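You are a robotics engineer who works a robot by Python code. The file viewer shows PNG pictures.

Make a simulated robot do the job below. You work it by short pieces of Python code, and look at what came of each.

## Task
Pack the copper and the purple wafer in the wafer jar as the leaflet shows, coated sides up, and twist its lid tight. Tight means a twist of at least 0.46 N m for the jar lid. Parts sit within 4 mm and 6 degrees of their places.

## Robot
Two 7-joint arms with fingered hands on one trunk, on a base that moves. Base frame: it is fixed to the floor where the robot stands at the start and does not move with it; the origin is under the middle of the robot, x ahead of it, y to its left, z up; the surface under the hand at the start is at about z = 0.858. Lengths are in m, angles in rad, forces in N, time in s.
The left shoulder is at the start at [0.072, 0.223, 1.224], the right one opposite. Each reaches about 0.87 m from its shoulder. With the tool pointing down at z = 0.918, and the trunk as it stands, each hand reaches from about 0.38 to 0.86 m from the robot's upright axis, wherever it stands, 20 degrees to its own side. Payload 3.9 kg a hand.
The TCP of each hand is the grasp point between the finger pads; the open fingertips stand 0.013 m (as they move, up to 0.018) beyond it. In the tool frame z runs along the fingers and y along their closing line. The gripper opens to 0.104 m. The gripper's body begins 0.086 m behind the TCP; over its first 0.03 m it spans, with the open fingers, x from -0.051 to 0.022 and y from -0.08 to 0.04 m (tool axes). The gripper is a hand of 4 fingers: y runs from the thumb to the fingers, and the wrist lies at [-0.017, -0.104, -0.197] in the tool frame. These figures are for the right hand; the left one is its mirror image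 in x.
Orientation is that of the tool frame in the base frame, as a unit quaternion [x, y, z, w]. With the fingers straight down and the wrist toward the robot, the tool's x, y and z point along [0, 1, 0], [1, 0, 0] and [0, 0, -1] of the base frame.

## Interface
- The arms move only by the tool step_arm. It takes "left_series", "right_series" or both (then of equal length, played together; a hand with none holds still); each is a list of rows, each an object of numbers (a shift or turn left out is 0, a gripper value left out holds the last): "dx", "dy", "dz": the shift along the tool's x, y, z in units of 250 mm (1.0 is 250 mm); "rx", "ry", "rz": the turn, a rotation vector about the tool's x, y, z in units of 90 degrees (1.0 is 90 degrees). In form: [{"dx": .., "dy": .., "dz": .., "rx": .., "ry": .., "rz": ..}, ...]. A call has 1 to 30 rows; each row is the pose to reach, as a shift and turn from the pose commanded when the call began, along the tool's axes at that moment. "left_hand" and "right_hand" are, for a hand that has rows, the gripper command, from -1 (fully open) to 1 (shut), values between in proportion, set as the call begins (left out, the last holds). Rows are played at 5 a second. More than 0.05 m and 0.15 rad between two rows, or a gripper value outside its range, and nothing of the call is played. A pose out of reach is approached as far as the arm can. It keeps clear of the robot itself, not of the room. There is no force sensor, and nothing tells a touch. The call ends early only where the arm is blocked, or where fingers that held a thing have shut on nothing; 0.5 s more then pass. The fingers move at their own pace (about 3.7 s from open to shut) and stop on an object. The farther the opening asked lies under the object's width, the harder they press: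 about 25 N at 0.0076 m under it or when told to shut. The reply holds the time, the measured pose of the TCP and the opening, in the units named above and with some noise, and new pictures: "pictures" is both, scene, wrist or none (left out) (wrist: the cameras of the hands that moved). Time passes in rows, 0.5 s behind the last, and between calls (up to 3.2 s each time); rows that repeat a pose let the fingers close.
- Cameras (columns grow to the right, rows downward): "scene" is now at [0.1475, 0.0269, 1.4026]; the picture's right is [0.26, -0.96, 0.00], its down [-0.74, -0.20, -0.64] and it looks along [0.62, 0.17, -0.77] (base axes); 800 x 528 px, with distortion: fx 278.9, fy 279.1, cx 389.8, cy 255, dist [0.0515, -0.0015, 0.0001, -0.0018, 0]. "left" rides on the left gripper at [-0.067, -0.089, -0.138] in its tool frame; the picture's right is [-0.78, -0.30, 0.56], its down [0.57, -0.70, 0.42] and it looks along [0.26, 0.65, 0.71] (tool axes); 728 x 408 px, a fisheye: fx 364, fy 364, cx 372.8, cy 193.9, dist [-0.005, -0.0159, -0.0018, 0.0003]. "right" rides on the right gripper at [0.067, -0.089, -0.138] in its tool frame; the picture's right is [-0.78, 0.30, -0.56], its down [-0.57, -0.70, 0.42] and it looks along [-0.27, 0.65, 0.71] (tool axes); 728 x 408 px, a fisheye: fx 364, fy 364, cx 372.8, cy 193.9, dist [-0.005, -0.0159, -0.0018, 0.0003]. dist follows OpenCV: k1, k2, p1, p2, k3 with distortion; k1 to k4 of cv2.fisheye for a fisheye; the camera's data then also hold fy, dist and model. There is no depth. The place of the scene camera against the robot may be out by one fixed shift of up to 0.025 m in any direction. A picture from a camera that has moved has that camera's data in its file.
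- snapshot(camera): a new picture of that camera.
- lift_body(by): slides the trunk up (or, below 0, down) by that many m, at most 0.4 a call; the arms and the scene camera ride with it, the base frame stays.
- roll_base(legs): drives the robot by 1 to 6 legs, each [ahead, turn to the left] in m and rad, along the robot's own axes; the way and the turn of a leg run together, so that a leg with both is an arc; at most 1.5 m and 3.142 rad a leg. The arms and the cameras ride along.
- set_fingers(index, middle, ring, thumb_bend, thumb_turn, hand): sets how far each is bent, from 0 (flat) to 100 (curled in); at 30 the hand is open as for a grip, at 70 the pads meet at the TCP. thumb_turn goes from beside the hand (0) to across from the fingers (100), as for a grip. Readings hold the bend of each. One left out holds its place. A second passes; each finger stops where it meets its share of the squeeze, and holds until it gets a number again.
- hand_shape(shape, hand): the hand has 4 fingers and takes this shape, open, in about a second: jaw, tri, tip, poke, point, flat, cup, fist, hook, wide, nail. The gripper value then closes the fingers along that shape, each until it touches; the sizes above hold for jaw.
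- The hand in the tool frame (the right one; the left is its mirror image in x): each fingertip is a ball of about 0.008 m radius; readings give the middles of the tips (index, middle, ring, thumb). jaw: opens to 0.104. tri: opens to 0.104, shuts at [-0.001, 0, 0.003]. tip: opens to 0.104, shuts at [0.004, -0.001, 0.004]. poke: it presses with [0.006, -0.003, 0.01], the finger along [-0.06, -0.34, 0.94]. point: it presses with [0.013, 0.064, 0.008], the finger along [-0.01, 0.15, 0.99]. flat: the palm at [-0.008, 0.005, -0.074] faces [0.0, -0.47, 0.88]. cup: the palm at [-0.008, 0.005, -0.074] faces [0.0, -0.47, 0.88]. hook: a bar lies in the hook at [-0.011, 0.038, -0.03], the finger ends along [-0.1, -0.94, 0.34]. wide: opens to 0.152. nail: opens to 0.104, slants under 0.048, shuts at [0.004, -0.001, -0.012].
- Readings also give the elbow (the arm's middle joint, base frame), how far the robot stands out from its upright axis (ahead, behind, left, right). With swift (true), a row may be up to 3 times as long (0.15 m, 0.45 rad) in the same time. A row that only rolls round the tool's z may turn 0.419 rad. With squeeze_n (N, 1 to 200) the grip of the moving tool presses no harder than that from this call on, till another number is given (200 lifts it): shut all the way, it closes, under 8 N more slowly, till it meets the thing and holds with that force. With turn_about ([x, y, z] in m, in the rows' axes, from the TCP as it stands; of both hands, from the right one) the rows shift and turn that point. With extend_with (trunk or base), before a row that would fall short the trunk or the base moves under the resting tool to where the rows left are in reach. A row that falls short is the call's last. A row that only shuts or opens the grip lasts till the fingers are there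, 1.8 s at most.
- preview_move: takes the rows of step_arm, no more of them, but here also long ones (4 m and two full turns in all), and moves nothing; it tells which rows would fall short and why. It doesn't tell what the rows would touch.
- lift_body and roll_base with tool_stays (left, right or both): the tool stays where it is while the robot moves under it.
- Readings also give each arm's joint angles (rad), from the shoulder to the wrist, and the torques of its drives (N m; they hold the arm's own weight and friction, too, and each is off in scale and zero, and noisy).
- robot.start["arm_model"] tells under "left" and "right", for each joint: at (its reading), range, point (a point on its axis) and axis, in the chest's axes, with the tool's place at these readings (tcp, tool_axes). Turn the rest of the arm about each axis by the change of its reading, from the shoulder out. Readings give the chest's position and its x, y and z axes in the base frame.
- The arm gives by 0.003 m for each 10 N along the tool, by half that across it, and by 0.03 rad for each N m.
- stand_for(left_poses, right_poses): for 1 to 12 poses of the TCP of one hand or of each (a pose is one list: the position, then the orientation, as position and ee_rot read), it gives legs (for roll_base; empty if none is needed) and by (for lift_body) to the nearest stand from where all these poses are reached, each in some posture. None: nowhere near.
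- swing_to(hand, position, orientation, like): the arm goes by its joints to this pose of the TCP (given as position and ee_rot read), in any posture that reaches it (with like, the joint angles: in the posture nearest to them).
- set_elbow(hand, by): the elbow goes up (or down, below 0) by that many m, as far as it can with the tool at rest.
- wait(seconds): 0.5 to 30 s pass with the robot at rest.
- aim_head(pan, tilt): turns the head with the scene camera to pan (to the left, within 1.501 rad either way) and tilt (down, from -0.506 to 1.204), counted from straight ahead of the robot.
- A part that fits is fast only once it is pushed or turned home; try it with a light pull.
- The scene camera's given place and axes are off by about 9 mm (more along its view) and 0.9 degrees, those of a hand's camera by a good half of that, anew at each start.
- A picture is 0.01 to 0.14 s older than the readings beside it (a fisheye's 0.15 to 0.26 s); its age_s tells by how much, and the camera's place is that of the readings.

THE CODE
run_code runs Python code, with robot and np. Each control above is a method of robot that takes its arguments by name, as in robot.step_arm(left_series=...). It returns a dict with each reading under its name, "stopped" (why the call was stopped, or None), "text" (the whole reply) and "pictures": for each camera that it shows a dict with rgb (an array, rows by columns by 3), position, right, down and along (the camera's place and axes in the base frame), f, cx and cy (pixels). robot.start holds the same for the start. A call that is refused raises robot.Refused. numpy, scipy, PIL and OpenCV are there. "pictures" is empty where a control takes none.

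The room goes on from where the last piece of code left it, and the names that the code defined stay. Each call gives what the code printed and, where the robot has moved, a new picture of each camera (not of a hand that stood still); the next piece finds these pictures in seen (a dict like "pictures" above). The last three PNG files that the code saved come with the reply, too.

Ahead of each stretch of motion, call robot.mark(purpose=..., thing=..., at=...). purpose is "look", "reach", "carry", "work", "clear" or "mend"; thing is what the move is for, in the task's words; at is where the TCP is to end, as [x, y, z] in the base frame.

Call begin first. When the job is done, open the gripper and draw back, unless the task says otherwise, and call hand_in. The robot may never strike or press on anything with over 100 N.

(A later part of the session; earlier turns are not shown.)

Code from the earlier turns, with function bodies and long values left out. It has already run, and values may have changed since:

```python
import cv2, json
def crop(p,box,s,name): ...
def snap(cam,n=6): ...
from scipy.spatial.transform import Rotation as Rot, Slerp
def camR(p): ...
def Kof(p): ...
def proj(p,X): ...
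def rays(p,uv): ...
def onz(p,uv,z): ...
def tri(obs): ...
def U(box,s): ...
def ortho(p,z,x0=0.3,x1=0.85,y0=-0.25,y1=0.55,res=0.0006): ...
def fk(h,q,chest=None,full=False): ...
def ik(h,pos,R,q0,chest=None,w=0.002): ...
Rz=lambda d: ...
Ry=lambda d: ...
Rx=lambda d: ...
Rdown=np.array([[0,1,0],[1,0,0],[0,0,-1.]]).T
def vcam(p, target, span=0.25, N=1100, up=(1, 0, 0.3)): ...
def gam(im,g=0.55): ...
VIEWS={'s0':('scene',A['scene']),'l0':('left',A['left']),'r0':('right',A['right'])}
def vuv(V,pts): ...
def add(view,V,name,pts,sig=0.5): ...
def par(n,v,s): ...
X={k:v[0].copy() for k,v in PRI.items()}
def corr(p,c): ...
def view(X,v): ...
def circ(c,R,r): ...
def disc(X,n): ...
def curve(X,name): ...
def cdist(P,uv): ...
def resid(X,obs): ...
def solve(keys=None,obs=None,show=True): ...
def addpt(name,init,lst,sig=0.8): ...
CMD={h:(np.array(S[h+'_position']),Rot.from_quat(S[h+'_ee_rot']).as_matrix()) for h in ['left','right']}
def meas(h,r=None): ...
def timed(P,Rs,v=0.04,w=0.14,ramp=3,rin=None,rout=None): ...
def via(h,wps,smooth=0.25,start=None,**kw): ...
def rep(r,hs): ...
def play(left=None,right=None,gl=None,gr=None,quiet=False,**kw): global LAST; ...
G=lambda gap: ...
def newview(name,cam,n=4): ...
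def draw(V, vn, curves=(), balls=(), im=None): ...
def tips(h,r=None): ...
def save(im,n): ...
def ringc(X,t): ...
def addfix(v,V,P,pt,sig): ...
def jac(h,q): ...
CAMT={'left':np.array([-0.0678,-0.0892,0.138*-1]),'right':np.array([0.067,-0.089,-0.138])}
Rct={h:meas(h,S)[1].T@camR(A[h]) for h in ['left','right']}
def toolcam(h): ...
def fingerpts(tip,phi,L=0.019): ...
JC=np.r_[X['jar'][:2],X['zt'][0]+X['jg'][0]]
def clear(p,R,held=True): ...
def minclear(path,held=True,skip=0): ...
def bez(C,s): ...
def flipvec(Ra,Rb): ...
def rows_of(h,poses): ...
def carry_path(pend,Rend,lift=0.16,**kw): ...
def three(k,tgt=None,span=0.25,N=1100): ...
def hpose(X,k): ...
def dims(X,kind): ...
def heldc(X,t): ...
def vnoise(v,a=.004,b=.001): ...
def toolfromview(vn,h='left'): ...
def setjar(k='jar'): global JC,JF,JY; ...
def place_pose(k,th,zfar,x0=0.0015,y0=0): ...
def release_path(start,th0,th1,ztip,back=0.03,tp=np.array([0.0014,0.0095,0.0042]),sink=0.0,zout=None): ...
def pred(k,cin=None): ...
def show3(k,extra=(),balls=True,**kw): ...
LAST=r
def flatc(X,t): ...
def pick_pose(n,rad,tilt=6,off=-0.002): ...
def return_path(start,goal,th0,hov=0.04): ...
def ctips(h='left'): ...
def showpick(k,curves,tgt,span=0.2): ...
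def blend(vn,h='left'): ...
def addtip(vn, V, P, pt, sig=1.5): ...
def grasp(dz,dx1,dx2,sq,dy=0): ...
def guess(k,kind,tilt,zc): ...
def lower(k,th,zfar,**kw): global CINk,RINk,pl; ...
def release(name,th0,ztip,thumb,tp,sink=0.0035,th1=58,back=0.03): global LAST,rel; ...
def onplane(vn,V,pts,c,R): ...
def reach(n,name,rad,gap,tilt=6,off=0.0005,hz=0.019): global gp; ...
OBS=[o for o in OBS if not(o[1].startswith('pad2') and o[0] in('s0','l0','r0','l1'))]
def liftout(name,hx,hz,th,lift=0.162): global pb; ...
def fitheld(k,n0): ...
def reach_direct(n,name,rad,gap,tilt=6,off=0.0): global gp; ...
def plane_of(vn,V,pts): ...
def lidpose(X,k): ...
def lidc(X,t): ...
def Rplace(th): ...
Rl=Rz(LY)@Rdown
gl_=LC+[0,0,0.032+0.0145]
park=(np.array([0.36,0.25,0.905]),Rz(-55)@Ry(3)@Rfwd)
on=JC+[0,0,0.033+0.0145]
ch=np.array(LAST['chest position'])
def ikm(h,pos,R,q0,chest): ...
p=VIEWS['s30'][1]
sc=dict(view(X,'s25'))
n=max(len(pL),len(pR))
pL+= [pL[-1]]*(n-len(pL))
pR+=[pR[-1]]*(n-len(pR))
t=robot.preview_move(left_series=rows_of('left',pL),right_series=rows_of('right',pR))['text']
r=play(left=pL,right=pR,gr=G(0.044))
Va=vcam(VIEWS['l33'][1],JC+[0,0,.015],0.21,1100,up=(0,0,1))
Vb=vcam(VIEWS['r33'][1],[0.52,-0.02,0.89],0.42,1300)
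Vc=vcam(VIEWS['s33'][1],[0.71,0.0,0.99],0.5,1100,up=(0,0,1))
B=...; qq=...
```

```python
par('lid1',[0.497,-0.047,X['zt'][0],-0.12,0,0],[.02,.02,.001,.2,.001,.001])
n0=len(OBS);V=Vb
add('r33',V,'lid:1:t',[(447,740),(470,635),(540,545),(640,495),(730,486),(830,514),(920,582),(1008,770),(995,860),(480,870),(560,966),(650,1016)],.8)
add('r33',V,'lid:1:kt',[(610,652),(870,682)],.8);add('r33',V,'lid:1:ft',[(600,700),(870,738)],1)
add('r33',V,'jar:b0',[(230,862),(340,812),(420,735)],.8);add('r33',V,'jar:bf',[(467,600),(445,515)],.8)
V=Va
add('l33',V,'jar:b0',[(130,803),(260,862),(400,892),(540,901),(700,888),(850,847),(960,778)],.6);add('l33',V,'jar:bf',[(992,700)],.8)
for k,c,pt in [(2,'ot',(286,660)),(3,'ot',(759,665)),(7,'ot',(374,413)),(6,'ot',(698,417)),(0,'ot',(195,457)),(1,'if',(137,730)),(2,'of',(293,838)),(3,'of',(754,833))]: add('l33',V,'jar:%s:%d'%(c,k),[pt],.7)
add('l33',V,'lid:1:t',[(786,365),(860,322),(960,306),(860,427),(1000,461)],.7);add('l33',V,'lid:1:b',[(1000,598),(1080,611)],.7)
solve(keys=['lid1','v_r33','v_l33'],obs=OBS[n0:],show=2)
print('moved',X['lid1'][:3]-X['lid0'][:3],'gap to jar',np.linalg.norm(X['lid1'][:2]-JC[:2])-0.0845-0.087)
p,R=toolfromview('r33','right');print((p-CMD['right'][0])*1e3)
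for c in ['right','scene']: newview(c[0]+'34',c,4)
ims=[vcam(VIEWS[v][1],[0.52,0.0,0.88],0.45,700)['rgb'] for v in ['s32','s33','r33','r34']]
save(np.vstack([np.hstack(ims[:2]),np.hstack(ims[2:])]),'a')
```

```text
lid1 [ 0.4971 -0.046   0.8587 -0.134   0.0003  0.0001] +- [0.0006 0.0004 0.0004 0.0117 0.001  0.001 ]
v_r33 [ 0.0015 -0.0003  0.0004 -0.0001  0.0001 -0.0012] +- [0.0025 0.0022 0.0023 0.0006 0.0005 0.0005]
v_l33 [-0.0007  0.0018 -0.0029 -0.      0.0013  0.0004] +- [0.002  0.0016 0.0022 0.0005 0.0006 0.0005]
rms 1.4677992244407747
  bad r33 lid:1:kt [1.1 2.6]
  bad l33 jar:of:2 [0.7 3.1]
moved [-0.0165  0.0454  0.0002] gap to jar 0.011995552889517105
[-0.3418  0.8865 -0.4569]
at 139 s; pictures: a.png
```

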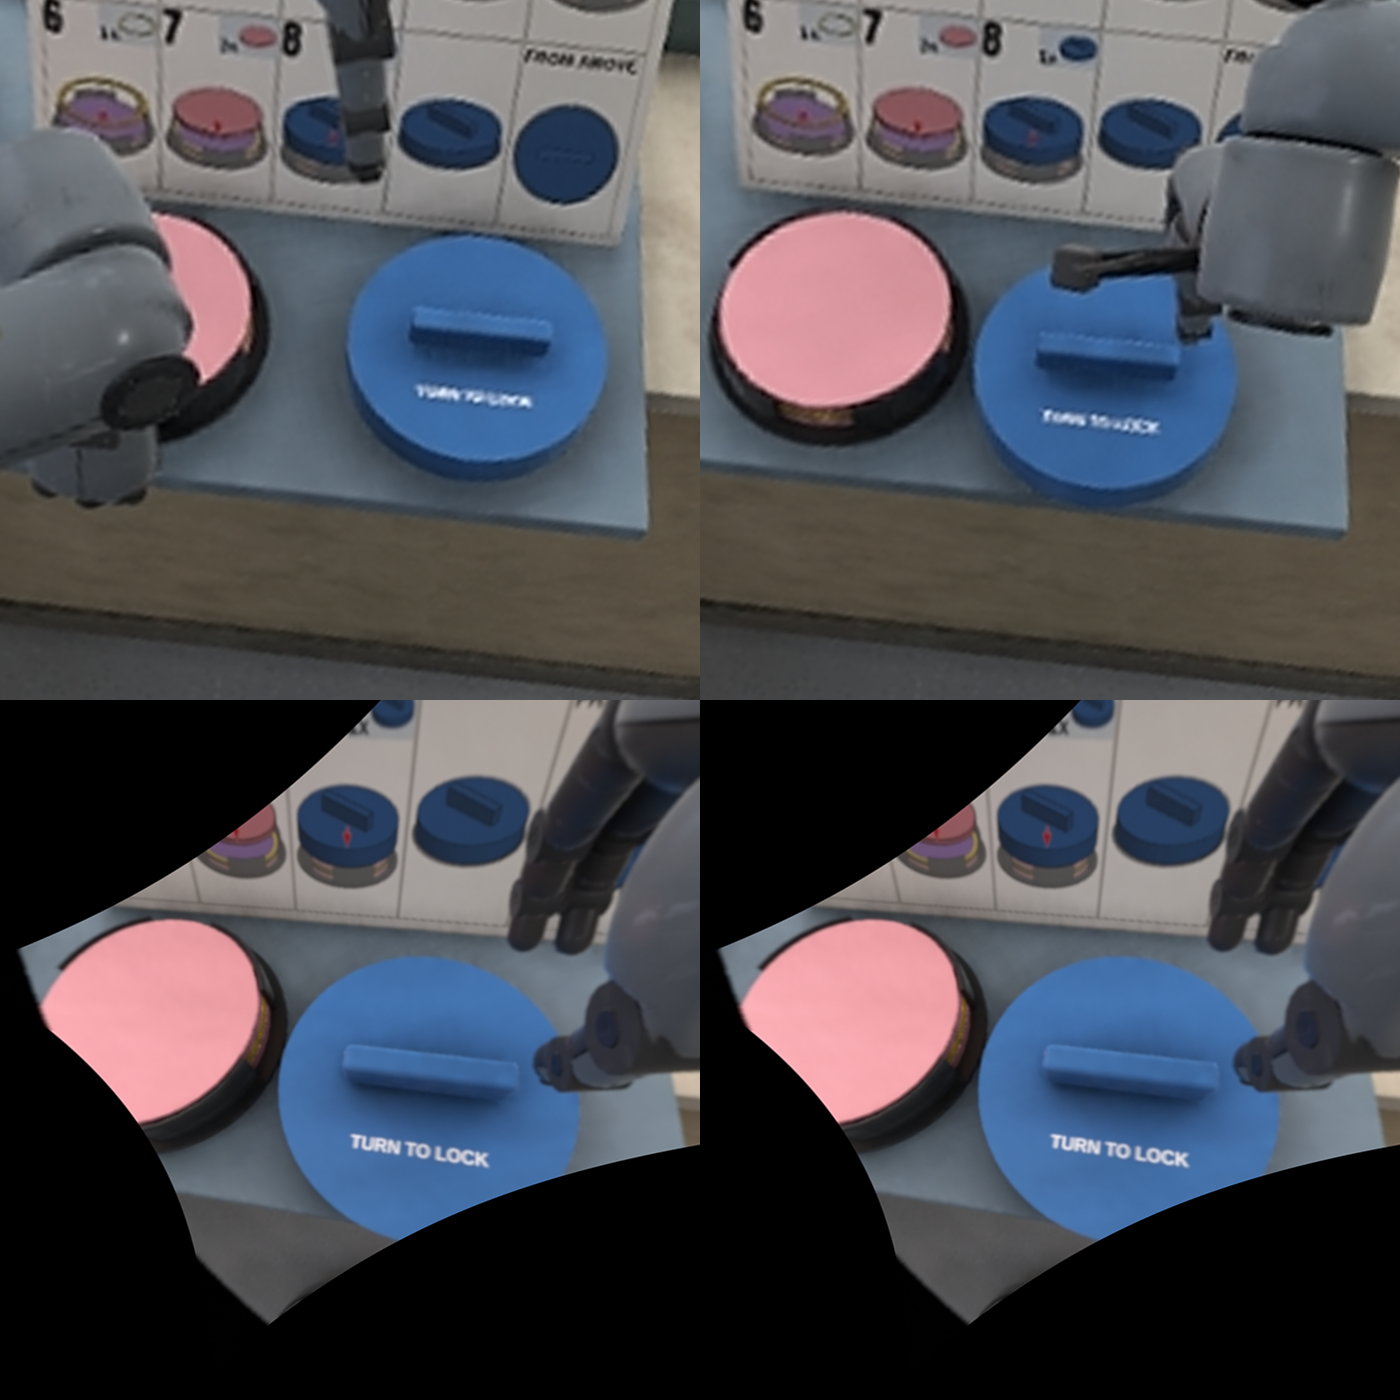

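```python
for c,n in zip(['left','right','scene'],'abc'):
    p=robot.snapshot(camera=c)['pictures'][c]
    save(cv2.resize(gam(p['rgb'],.7),None,fx=2,fy=2,interpolation=cv2.INTER_CUBIC),n)
print(LAST['text'][:3000])
```

```text
clock: 138.3
left_position: [0.3596, 0.2506, 0.9042]
left_ee_rot: [-0.215, 0.692, -0.658, 0.206]
left_finger_gap: 0.0368
left_shape: fingers
left_bend: [69.0, 69.0, 100.0, 51.0, 100.0]
left_fingertips: [[-0.0076, 0.0108, 0.0027], [0.0105, 0.0088, 0.0021], [0.0301, -0.0038, -0.0642], [0.0045, -0.0398, 0.0019]]
left_joint angles: [-0.351, 1.412, -0.827, 1.974, 0.091, 0.243, -2.674]
left_joint torques: [3.34, 7.73, 3.2, 2.9, -0.25, 0.63, 0.0]
left_elbow: [0.0302, 0.5049, 1.2785]
right_position: [0.5138, -0.0918, 0.9597]
right_ee_rot: [0.747, 0.665, 0.0, 0.0]
right_finger_gap: 0.0436
right_shape: jaw
right_bend: [53.0, 53.0, 53.0, 52.0, 100.0]
right_fingertips: [[0.0088, 0.0294, 0.0042], [-0.0112, 0.0289, 0.0039], [-0.0322, 0.0305, 0.0007], [-0.0003, -0.0309, 0.0035]]
right_joint angles: [1.042, 0.946, -1.339, 1.894, -2.548, 1.213, -1.641]
right_joint torques: [15.23, 4.36, 8.41, 1.86, 0.0, -0.15, 0.15]
right_elbow: [0.3086, -0.3984, 1.2857]
left joints allow a turn about the tool's z of: [0.873, -6.109]
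right joints allow a turn about the tool's z of: [5.76, -0.873]
trunk travel left (down, up): [-0.797, 0.143]
robot x, y, heading: [-0.003, -0.0033, -0.0]
stands out: [0.579, 0.235, 0.576, 0.467]
chest position: [0.0007, -0.0009, 1.3443]
chest axes: [[1.0, 0.0, -0.0003], [0.0, 1.0, 0.0], [0.0003, 0.0, 1.0]]
head pan, tilt: [0.269, 0.876]
at 139 s; pictures: a.png, b.png, c.png
```

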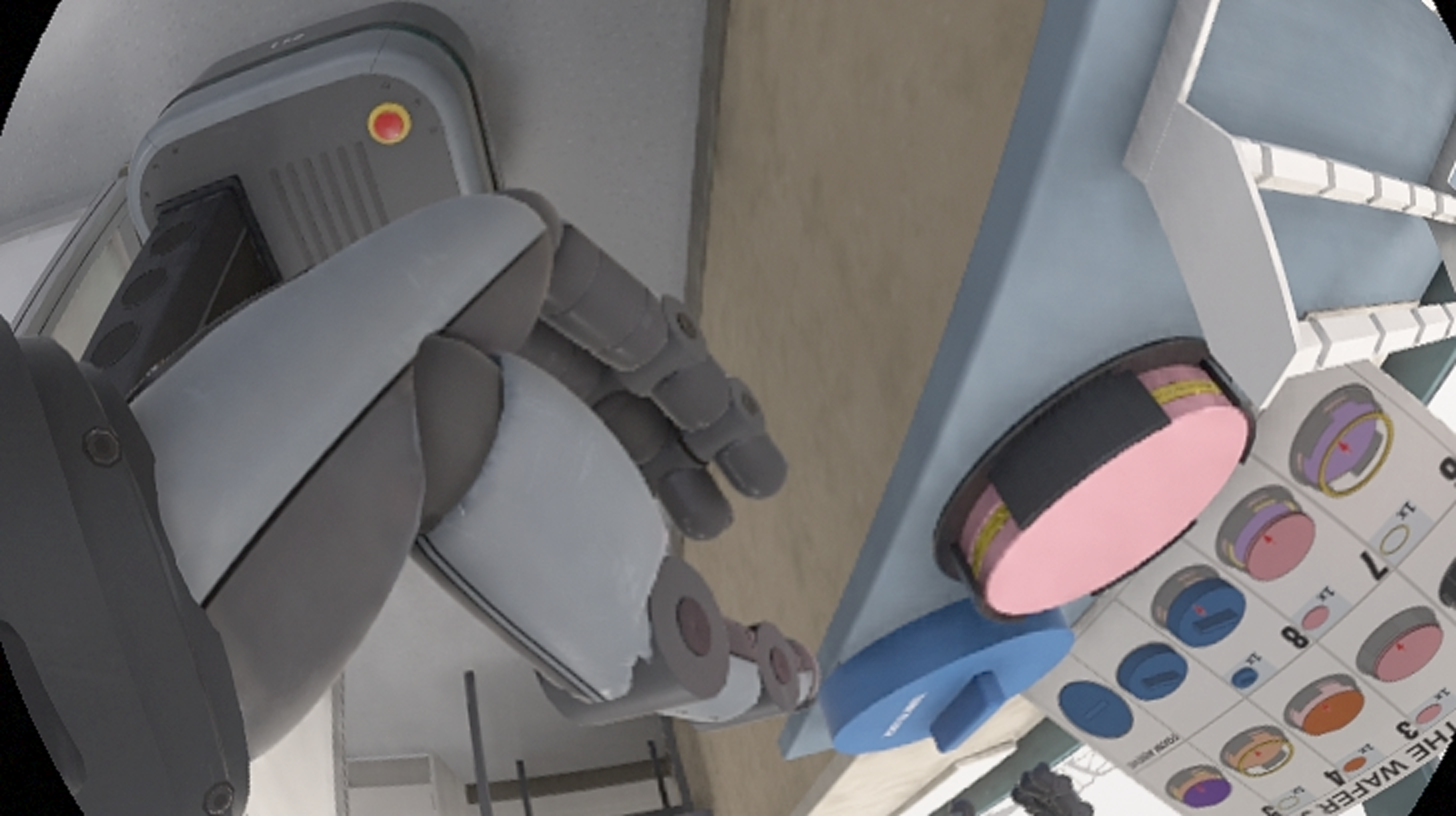

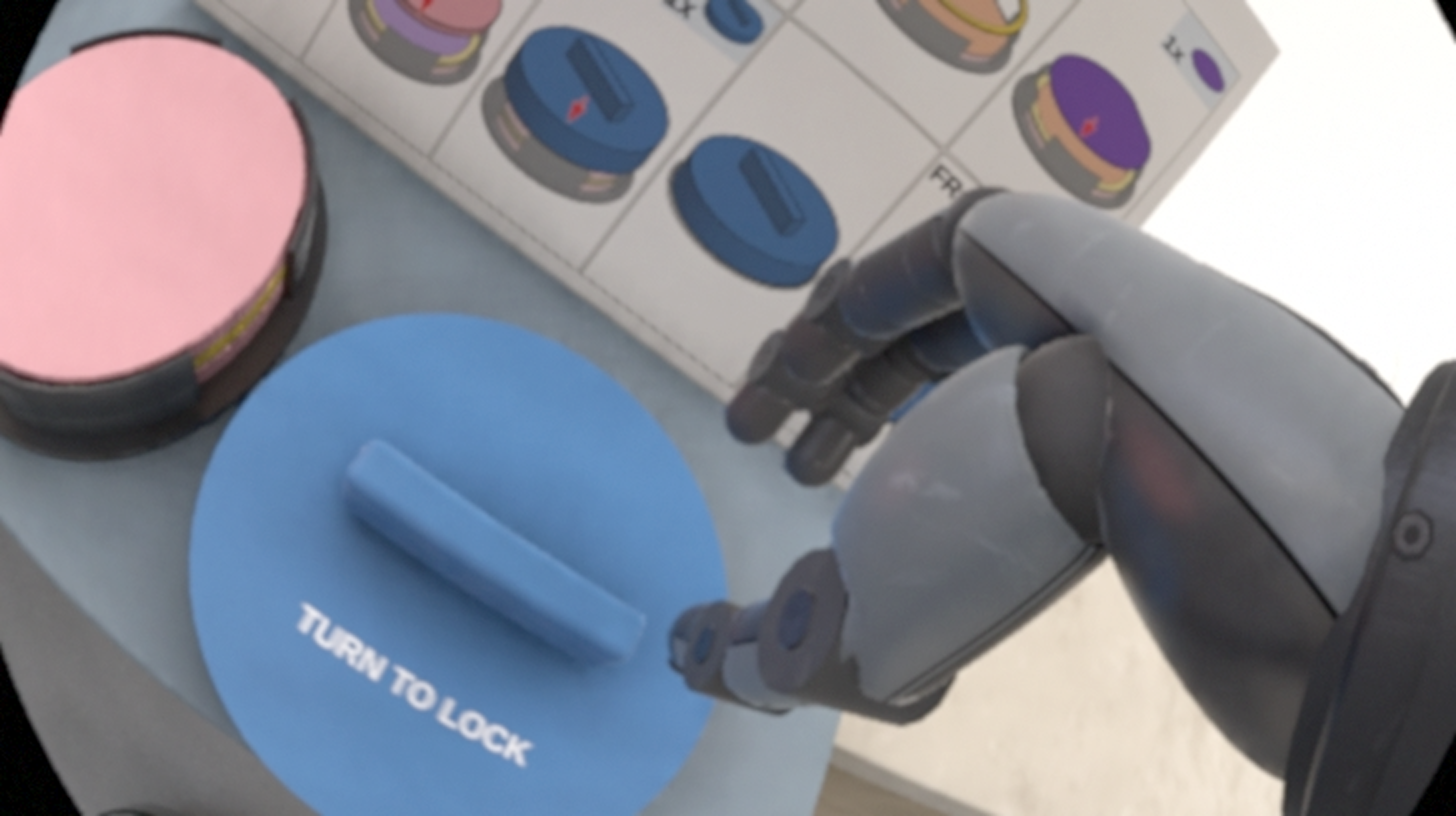

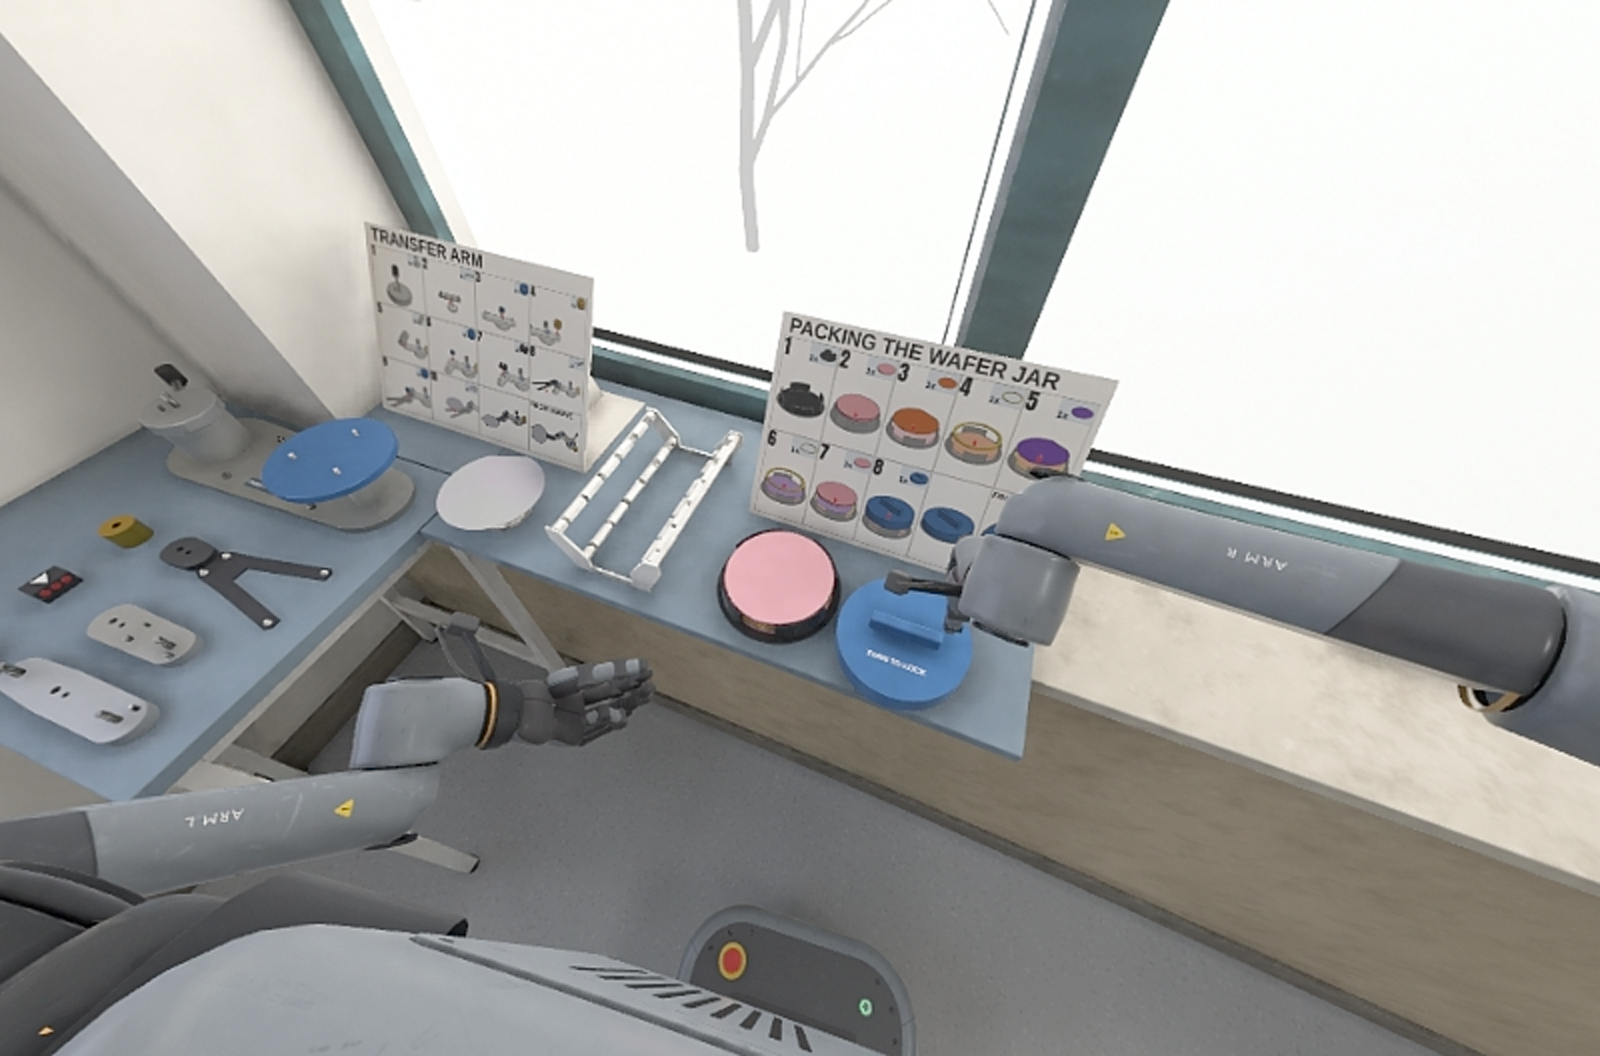

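```python
LC=X['lid1'][:3].copy();LY=np.degrees(X['lid1'][3]);Rl=Rz(LY)@Rdown;gl_=LC+[0,0,0.0465]
robot.mark(purpose='reach',thing='jar lid',at=[float(x) for x in gl_])
r=robot.roll_base(legs=[[0,0.576]],tool_stays='both');LAST=r
print(r['text']);rep(r,['left','right'])
```

```text
clock: 144.0
left_position: [0.3602, 0.2497, 0.9063]
left_ee_rot: [-0.217, 0.691, -0.658, 0.206]
left_finger_gap: 0.0368
left_shape: fingers
left_bend: [69.0, 69.0, 100.0, 51.0, 100.0]
left_fingertips: [[-0.0076, 0.0108, 0.0027], [0.0105, 0.0088, 0.0021], [0.0301, -0.0038, -0.0642], [0.0045, -0.0398, 0.0019]]
left_joint angles: [0.852, 0.988, -1.778, 1.644, -0.272, 0.323, -2.135]
left_joint torques: [14.55, 4.42, 4.57, 2.49, 0.03, 0.34, 0.04]
left_elbow: [-0.0073, 0.4985, 1.2427]
right_position: [0.5131, -0.0936, 0.9592]
right_ee_rot: [0.751, 0.66, 0.001, 0.0]
right_finger_gap: 0.0436
right_shape: jaw
right_bend: [53.0, 53.0, 53.0, 52.0, 100.0]
right_fingertips: [[0.0088, 0.0294, 0.0042], [-0.0112, 0.0289, 0.0039], [-0.0322, 0.0305, 0.0007], [-0.0003, -0.0309, 0.0035]]
right_joint angles: [0.754, 1.728, -1.36, 2.299, -2.609, 1.098, -1.192]
right_joint torques: [7.93, 7.36, 6.7, 0.57, 0.08, 0.31, 0.13]
right_elbow: [0.3885, -0.3487, 1.3892]
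trunk travel left (down, up): [-0.797, 0.143]
robot x, y, heading: [0.0029, -0.0001, 0.571]
stands out: [0.517, 0.235, 0.502, 0.58]
chest position: [0.0008, 0.0005, 1.3445]
chest axes: [[0.8408, 0.5414, -0.0001], [-0.5414, 0.8408, 0.0001], [0.0002, -0.0001, 1.0]]
head pan, tilt: [0.269, 0.876]
t 144.0 stopped None chest [0.0008, 0.0005, 1.3445] base [0.0029, -0.0001, 0.571]
left [0.3602 0.2497 0.9063] err mm [ 0.2 -0.3  1.3] rot err deg [-0.18 -0.06 -0.18] gap 0.0368 [69.0, 69.0, 100.0, 51.0, 100.0]
  tips [[-0.0076, 0.0108, 0.0027], [0.0105, 0.0088, 0.0021], [0.0301, -0.0038, -0.0642], [0.0045, -0.0398, 0.0019]]
  q [0.852, 0.988, -1.778, 1.644, -0.272, 0.323, -2.135] tq [14.55, 4.42, 4.57, 2.49, 0.03, 0.34, 0.04] elbow [-0.0073, 0.4985, 1.2427]
right [ 0.5131 -0.0936  0.9592] err mm [-0.5 -2.2 -0.8] rot err deg [ 0.08 -0.09 -0.38] gap 0.0436 [53.0, 53.0, 53.0, 52.0, 100.0]
  tips [[0.0088, 0.0294, 0.0042], [-0.0112, 0.0289, 0.0039], [-0.0322, 0.0305, 0.0007], [-0.0003, -0.0309, 0.0035]]
  q [0.754, 1.728, -1.36, 2.299, -2.609, 1.098, -1.192] tq [7.93, 7.36, 6.7, 0.57, 0.08, 0.31, 0.13] elbow [0.3885, -0.3487, 1.3892]
at 144 s; pictures: scene
```

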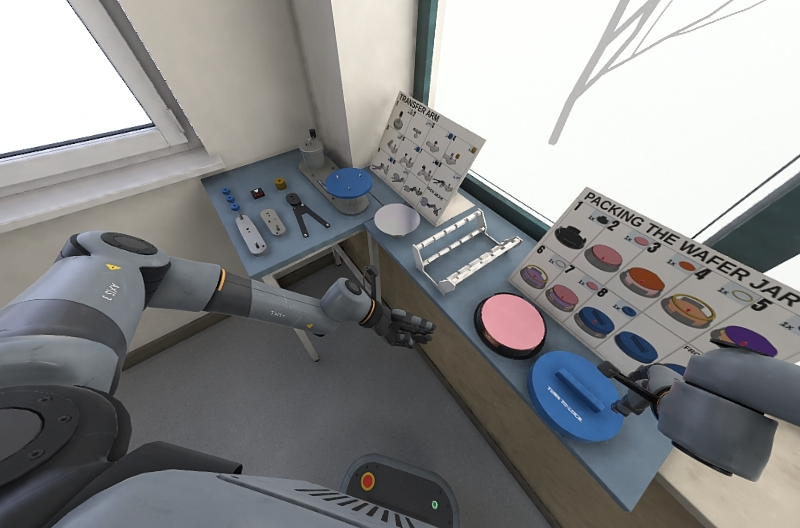

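```python
for h in ['right','left']:
    pv=robot.preview_move(**{h+'_series':[dict(dx=0.)]})
    print(pv['text'])
for h in ['right','left']:
    A=[];B=[]
    for i in range(12):
        p=robot.snapshot(camera=h);raw=p['pictures'][h]
        Rr=camR(raw)@Rct[h].T;A.append(raw['position']-Rr@CAMT[h]);B.append(Rot.from_matrix(Rr@CMD[h][1].T).as_rotvec())
    print(h,np.mean(A,0),np.std(A,0),np.degrees(np.mean(B,0)),np.degrees(np.std(B,0)))
print(p['text'][:800])
```

```text
every row is in reach
right fingertips at the last pose, as now bent (base frame): [[0.544, -0.088, 0.956], [0.541, -0.108, 0.956], [0.54, -0.129, 0.959], [0.483, -0.089, 0.957]]
every row is in reach
left fingertips at the last pose, as now bent (base frame): [[0.368, 0.252, 0.895], [0.353, 0.241, 0.897], [0.299, 0.284, 0.913], [0.358, 0.243, 0.946]]
right [ 0.5159 -0.0931  0.9595] [0. 0. 0.] [ 0.024  -0.0621 -0.3922] [0. 0. 0.]
left [0.3594 0.2495 0.9058] [0. 0. 0.] [-0.018   0.0167 -0.3982] [0. 0. 0.]
taken
at 144 s; pictures: scene
```

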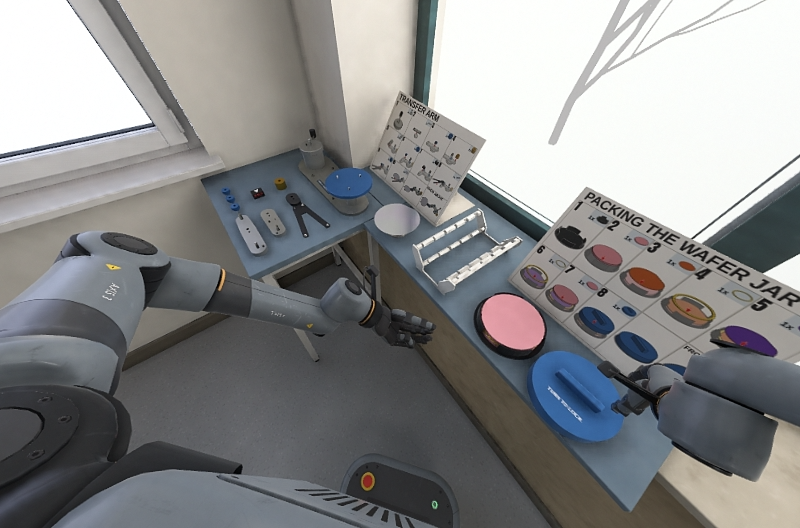

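```python
import re,json
def findcmd(h,n=24):
    rng=np.random.default_rng(0);tips=np.array(LAST[h+'_fingertips']);A=[];B=[]
    for i in range(n):
        d=rng.uniform(-.08,.08,3)
        pv=robot.preview_move(**{h+'_series':[dict(dx=d[0]/.25,dy=d[1]/.25,dz=d[2]/.25)]})
        if 'every row is in reach' not in pv['text']: continue
        B+=json.loads(re.search(r'(\[\[.*\]\])',pv['text']).group(1));A+=list(tips+d)
    A=np.array(A);B=np.array(B)
    R,e=Rot.align_vectors(B-B.mean(0),A-A.mean(0));R=R.as_matrix();p=B.mean(0)-R@A.mean(0)
    print(h,len(A),p,np.degrees(Rot.from_matrix(R@CMD[h][1].T).as_rotvec()),e/np.sqrt(len(A)))
    return p,R
NC={h:findcmd(h) for h in ['right','left']}
CMD.update(NC)
for c,n in zip(['left','right','scene'],'abc'):
    vn=c[0]+'L2';p=newview(vn,c)
    if c!='scene': blend(vn,c)
    V=vcam(p,(JC+LC)/2+[0,0,.03],0.42,1200,up=(1,0,.3) if c!='left' else (0,0,1));globals()['V'+c[0]]=V
    save(draw(V,vn,[curve(X,'lid:1:t')[::3],curve(X,'lid:1:b')[::3],'lid:1:ft','lid:1:kt','lid:1:fb',curve(X,'jar:b0')[::3]]+['jar:ot:%d'%j for j in range(8)],[],gam(V['rgb'],.6)),n)
```

```text
right 96 [ 0.5139 -0.0928  0.9598] [ 0.1289 -0.029  -0.4183] 0.0006275729115790675
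left 96 [0.3603 0.2486 0.9058] [-0.0403 -0.0623 -0.2978] 0.0007374993822983861
at 144 s; pictures: scene, a.png, b.png, c.png
```

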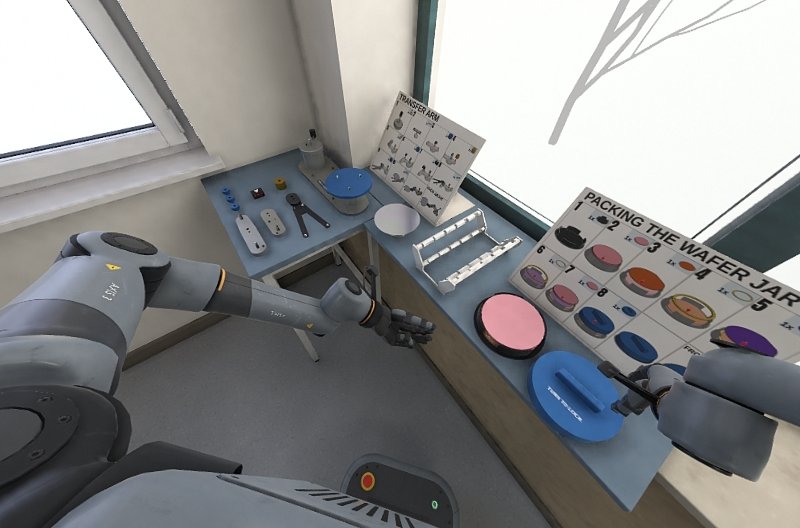

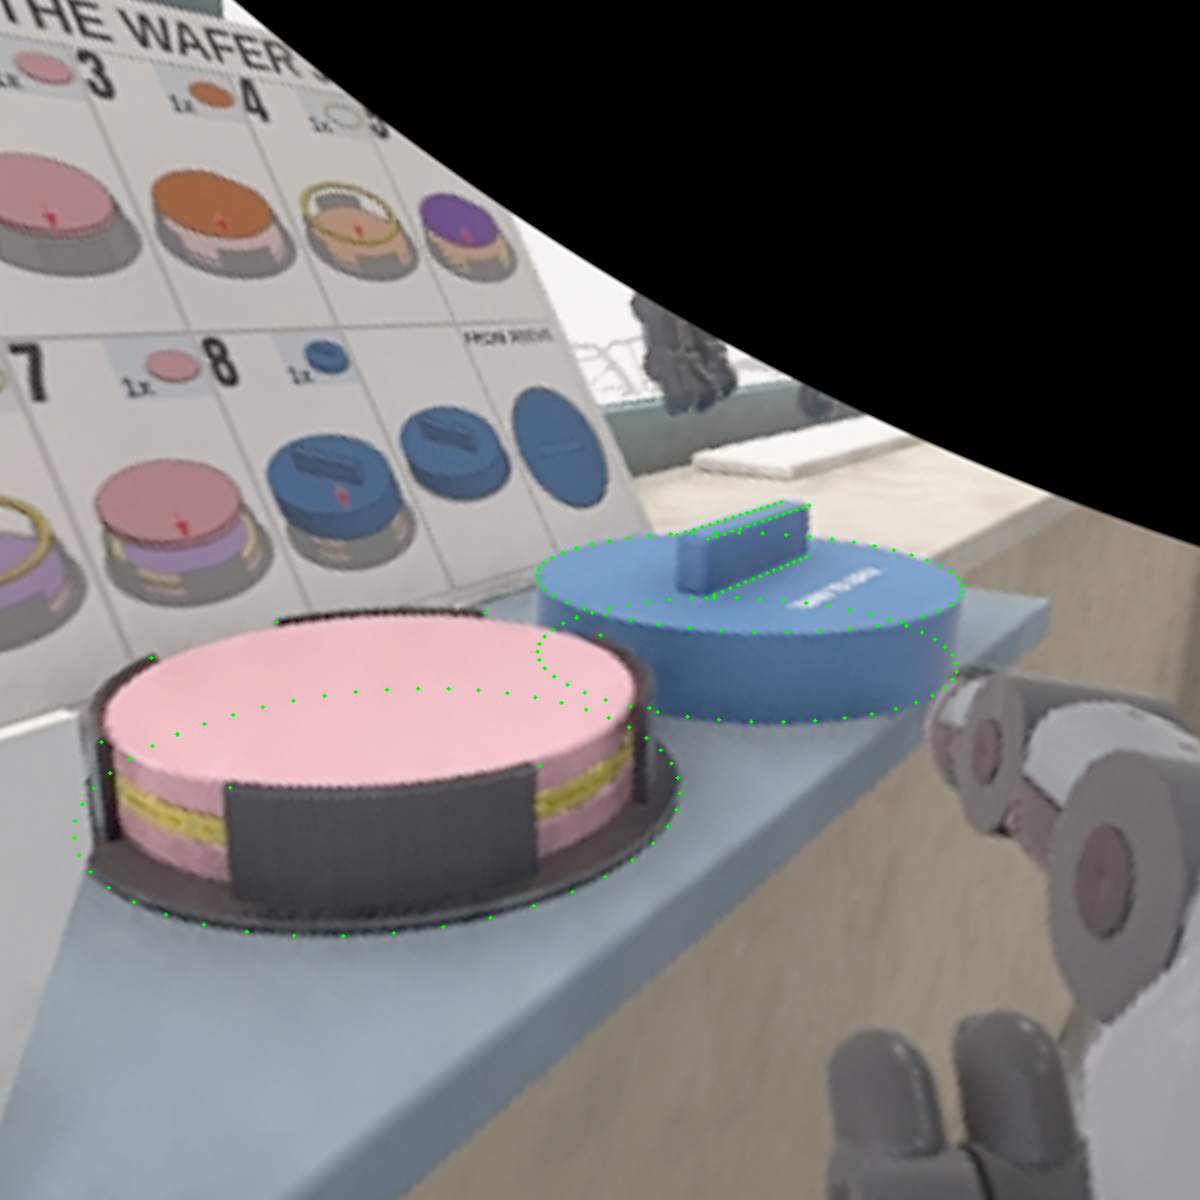

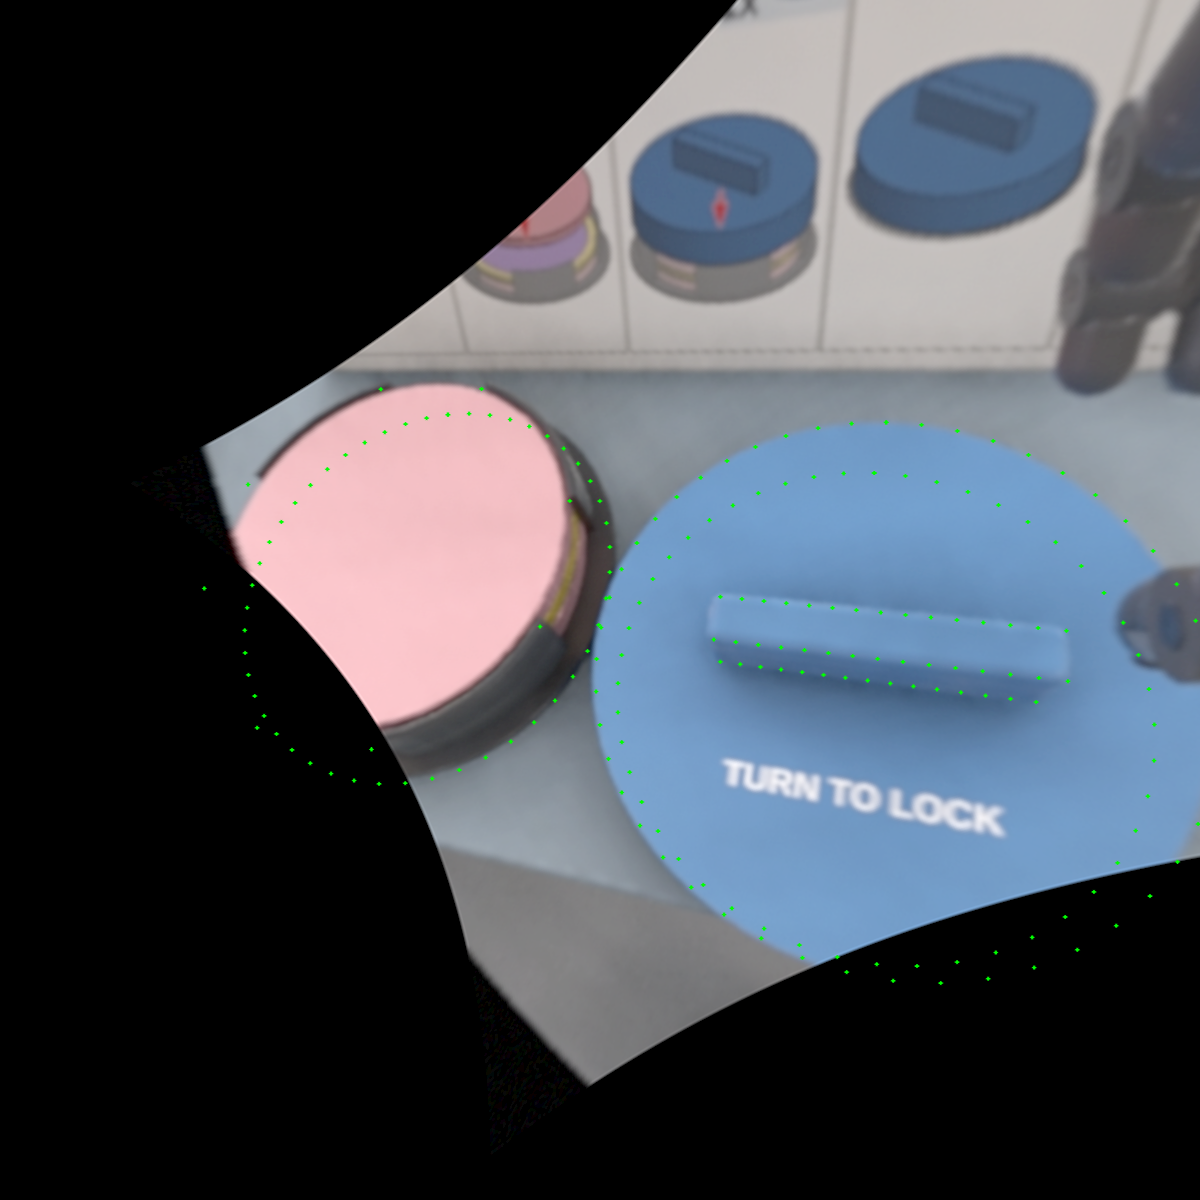

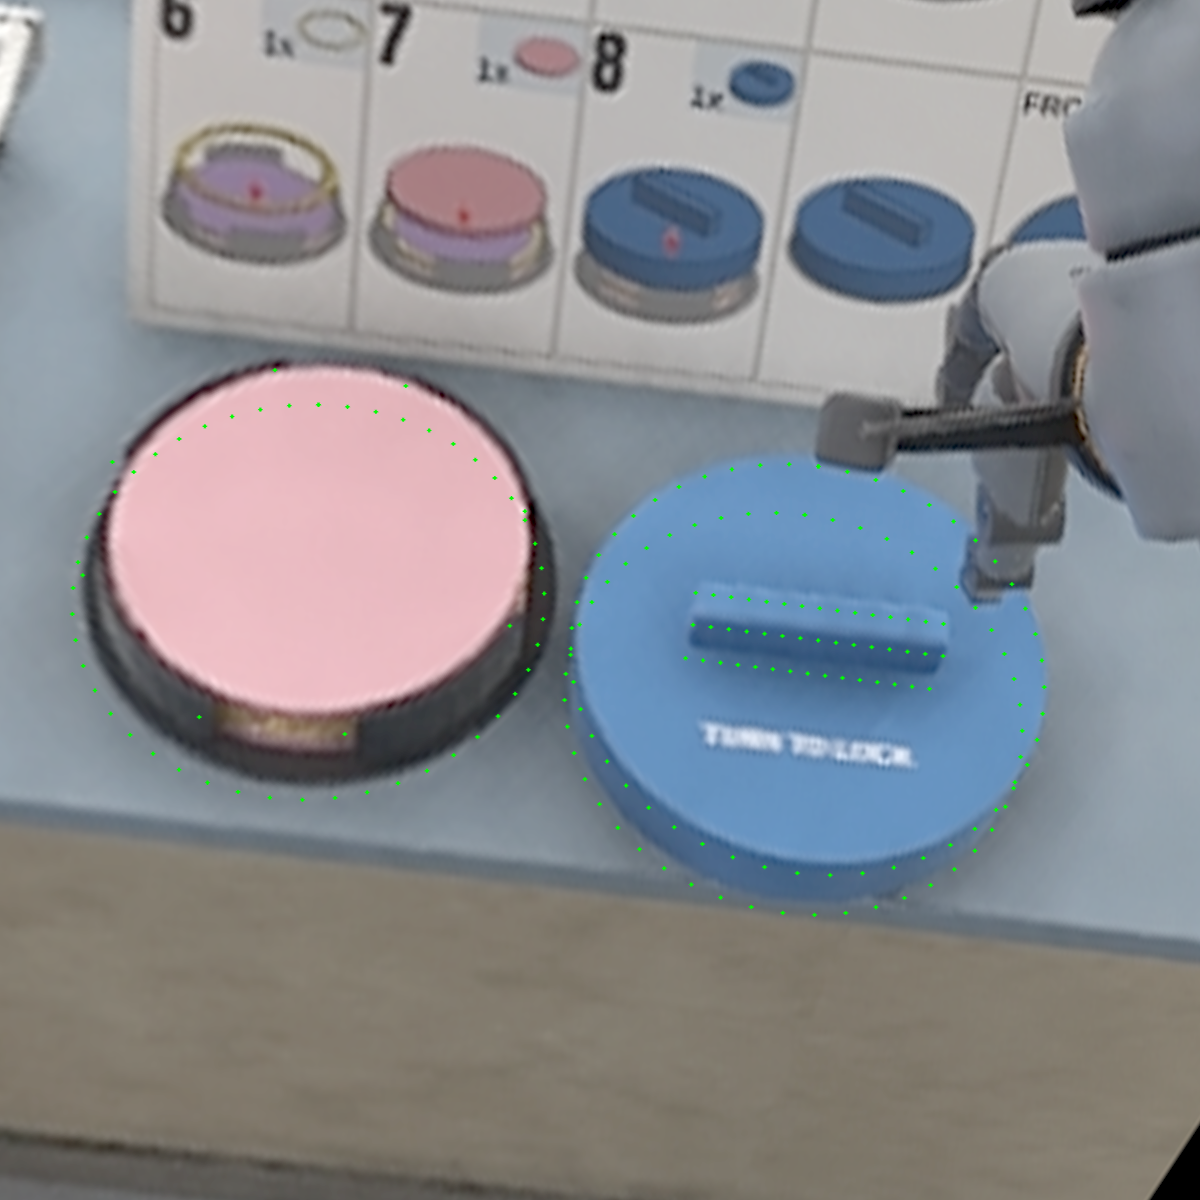

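```python
robot.mark(purpose='reach',thing='jar lid',at=[float(x) for x in gl_])
r=play(right=via('right',[(gl_+[0,0,0.033],Rl),(gl_,Rl)],v=0.02,ramp=3))
TQ=[]
def logtq(tag):
    TQ.append((tag,np.array(LAST['right_joint angles']),np.array(LAST['right_joint torques']),CMD['right'],meas('right')))
logtq('free_atlid')
def look(k,lids=(),tgt=None,span=0.3,cams=('left','right','scene'),jar=True):
    W={}
    for c,n in zip(cams,'abc'):
        vn=c[0]+k;p=newview(vn,c)
        if c!='scene': blend(vn,c)
        V=vcam(p,tgt,span,1200,up=(1,0,.3) if c!='left' else (0,0,1));W[c[0]]=V
        cv=[]
        for l in lids: cv+=[curve(X,'lid:%s:t'%l)[::3],curve(X,'lid:%s:b'%l)[::3],'lid:%s:ft'%l,'lid:%s:kt'%l,'lid:%s:fb'%l]
        if jar: cv+=[curve(X,'jar:b0')[::3]]+['jar:ot:%d'%j for j in range(8)]
        save(draw(V,vn,cv,[],gam(V['rgb'],.6)),n)
    return W
W=look('L3',['1'],LC+[0,0,.04],0.25)
```

```text
t 145.7 stopped None chest [0.0008, 0.0007, 1.3445] base [0.0029, -0.0001, 0.569]
right [ 0.4961 -0.0473  0.9055] err mm [-1.  -1.3  0.3] rot err deg [-0.09 -0.08  0.3 ] gap 0.0436 [53.0, 53.0, 53.0, 52.0, 100.0]
  tips [[0.0088, 0.0294, 0.0042], [-0.0112, 0.0289, 0.0039], [-0.0322, 0.0305, 0.0007], [-0.0003, -0.0309, 0.0035]]
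  q [0.709, 1.44, -1.374, 2.182, -2.731, 1.243, -1.112] tq [9.4, 7.21, 6.42, 2.03, -0.03, 0.23, 0.15] elbow [0.4182, -0.3146, 1.3226]
at 146 s; pictures: scene, right, a.png, b.png, c.png
```

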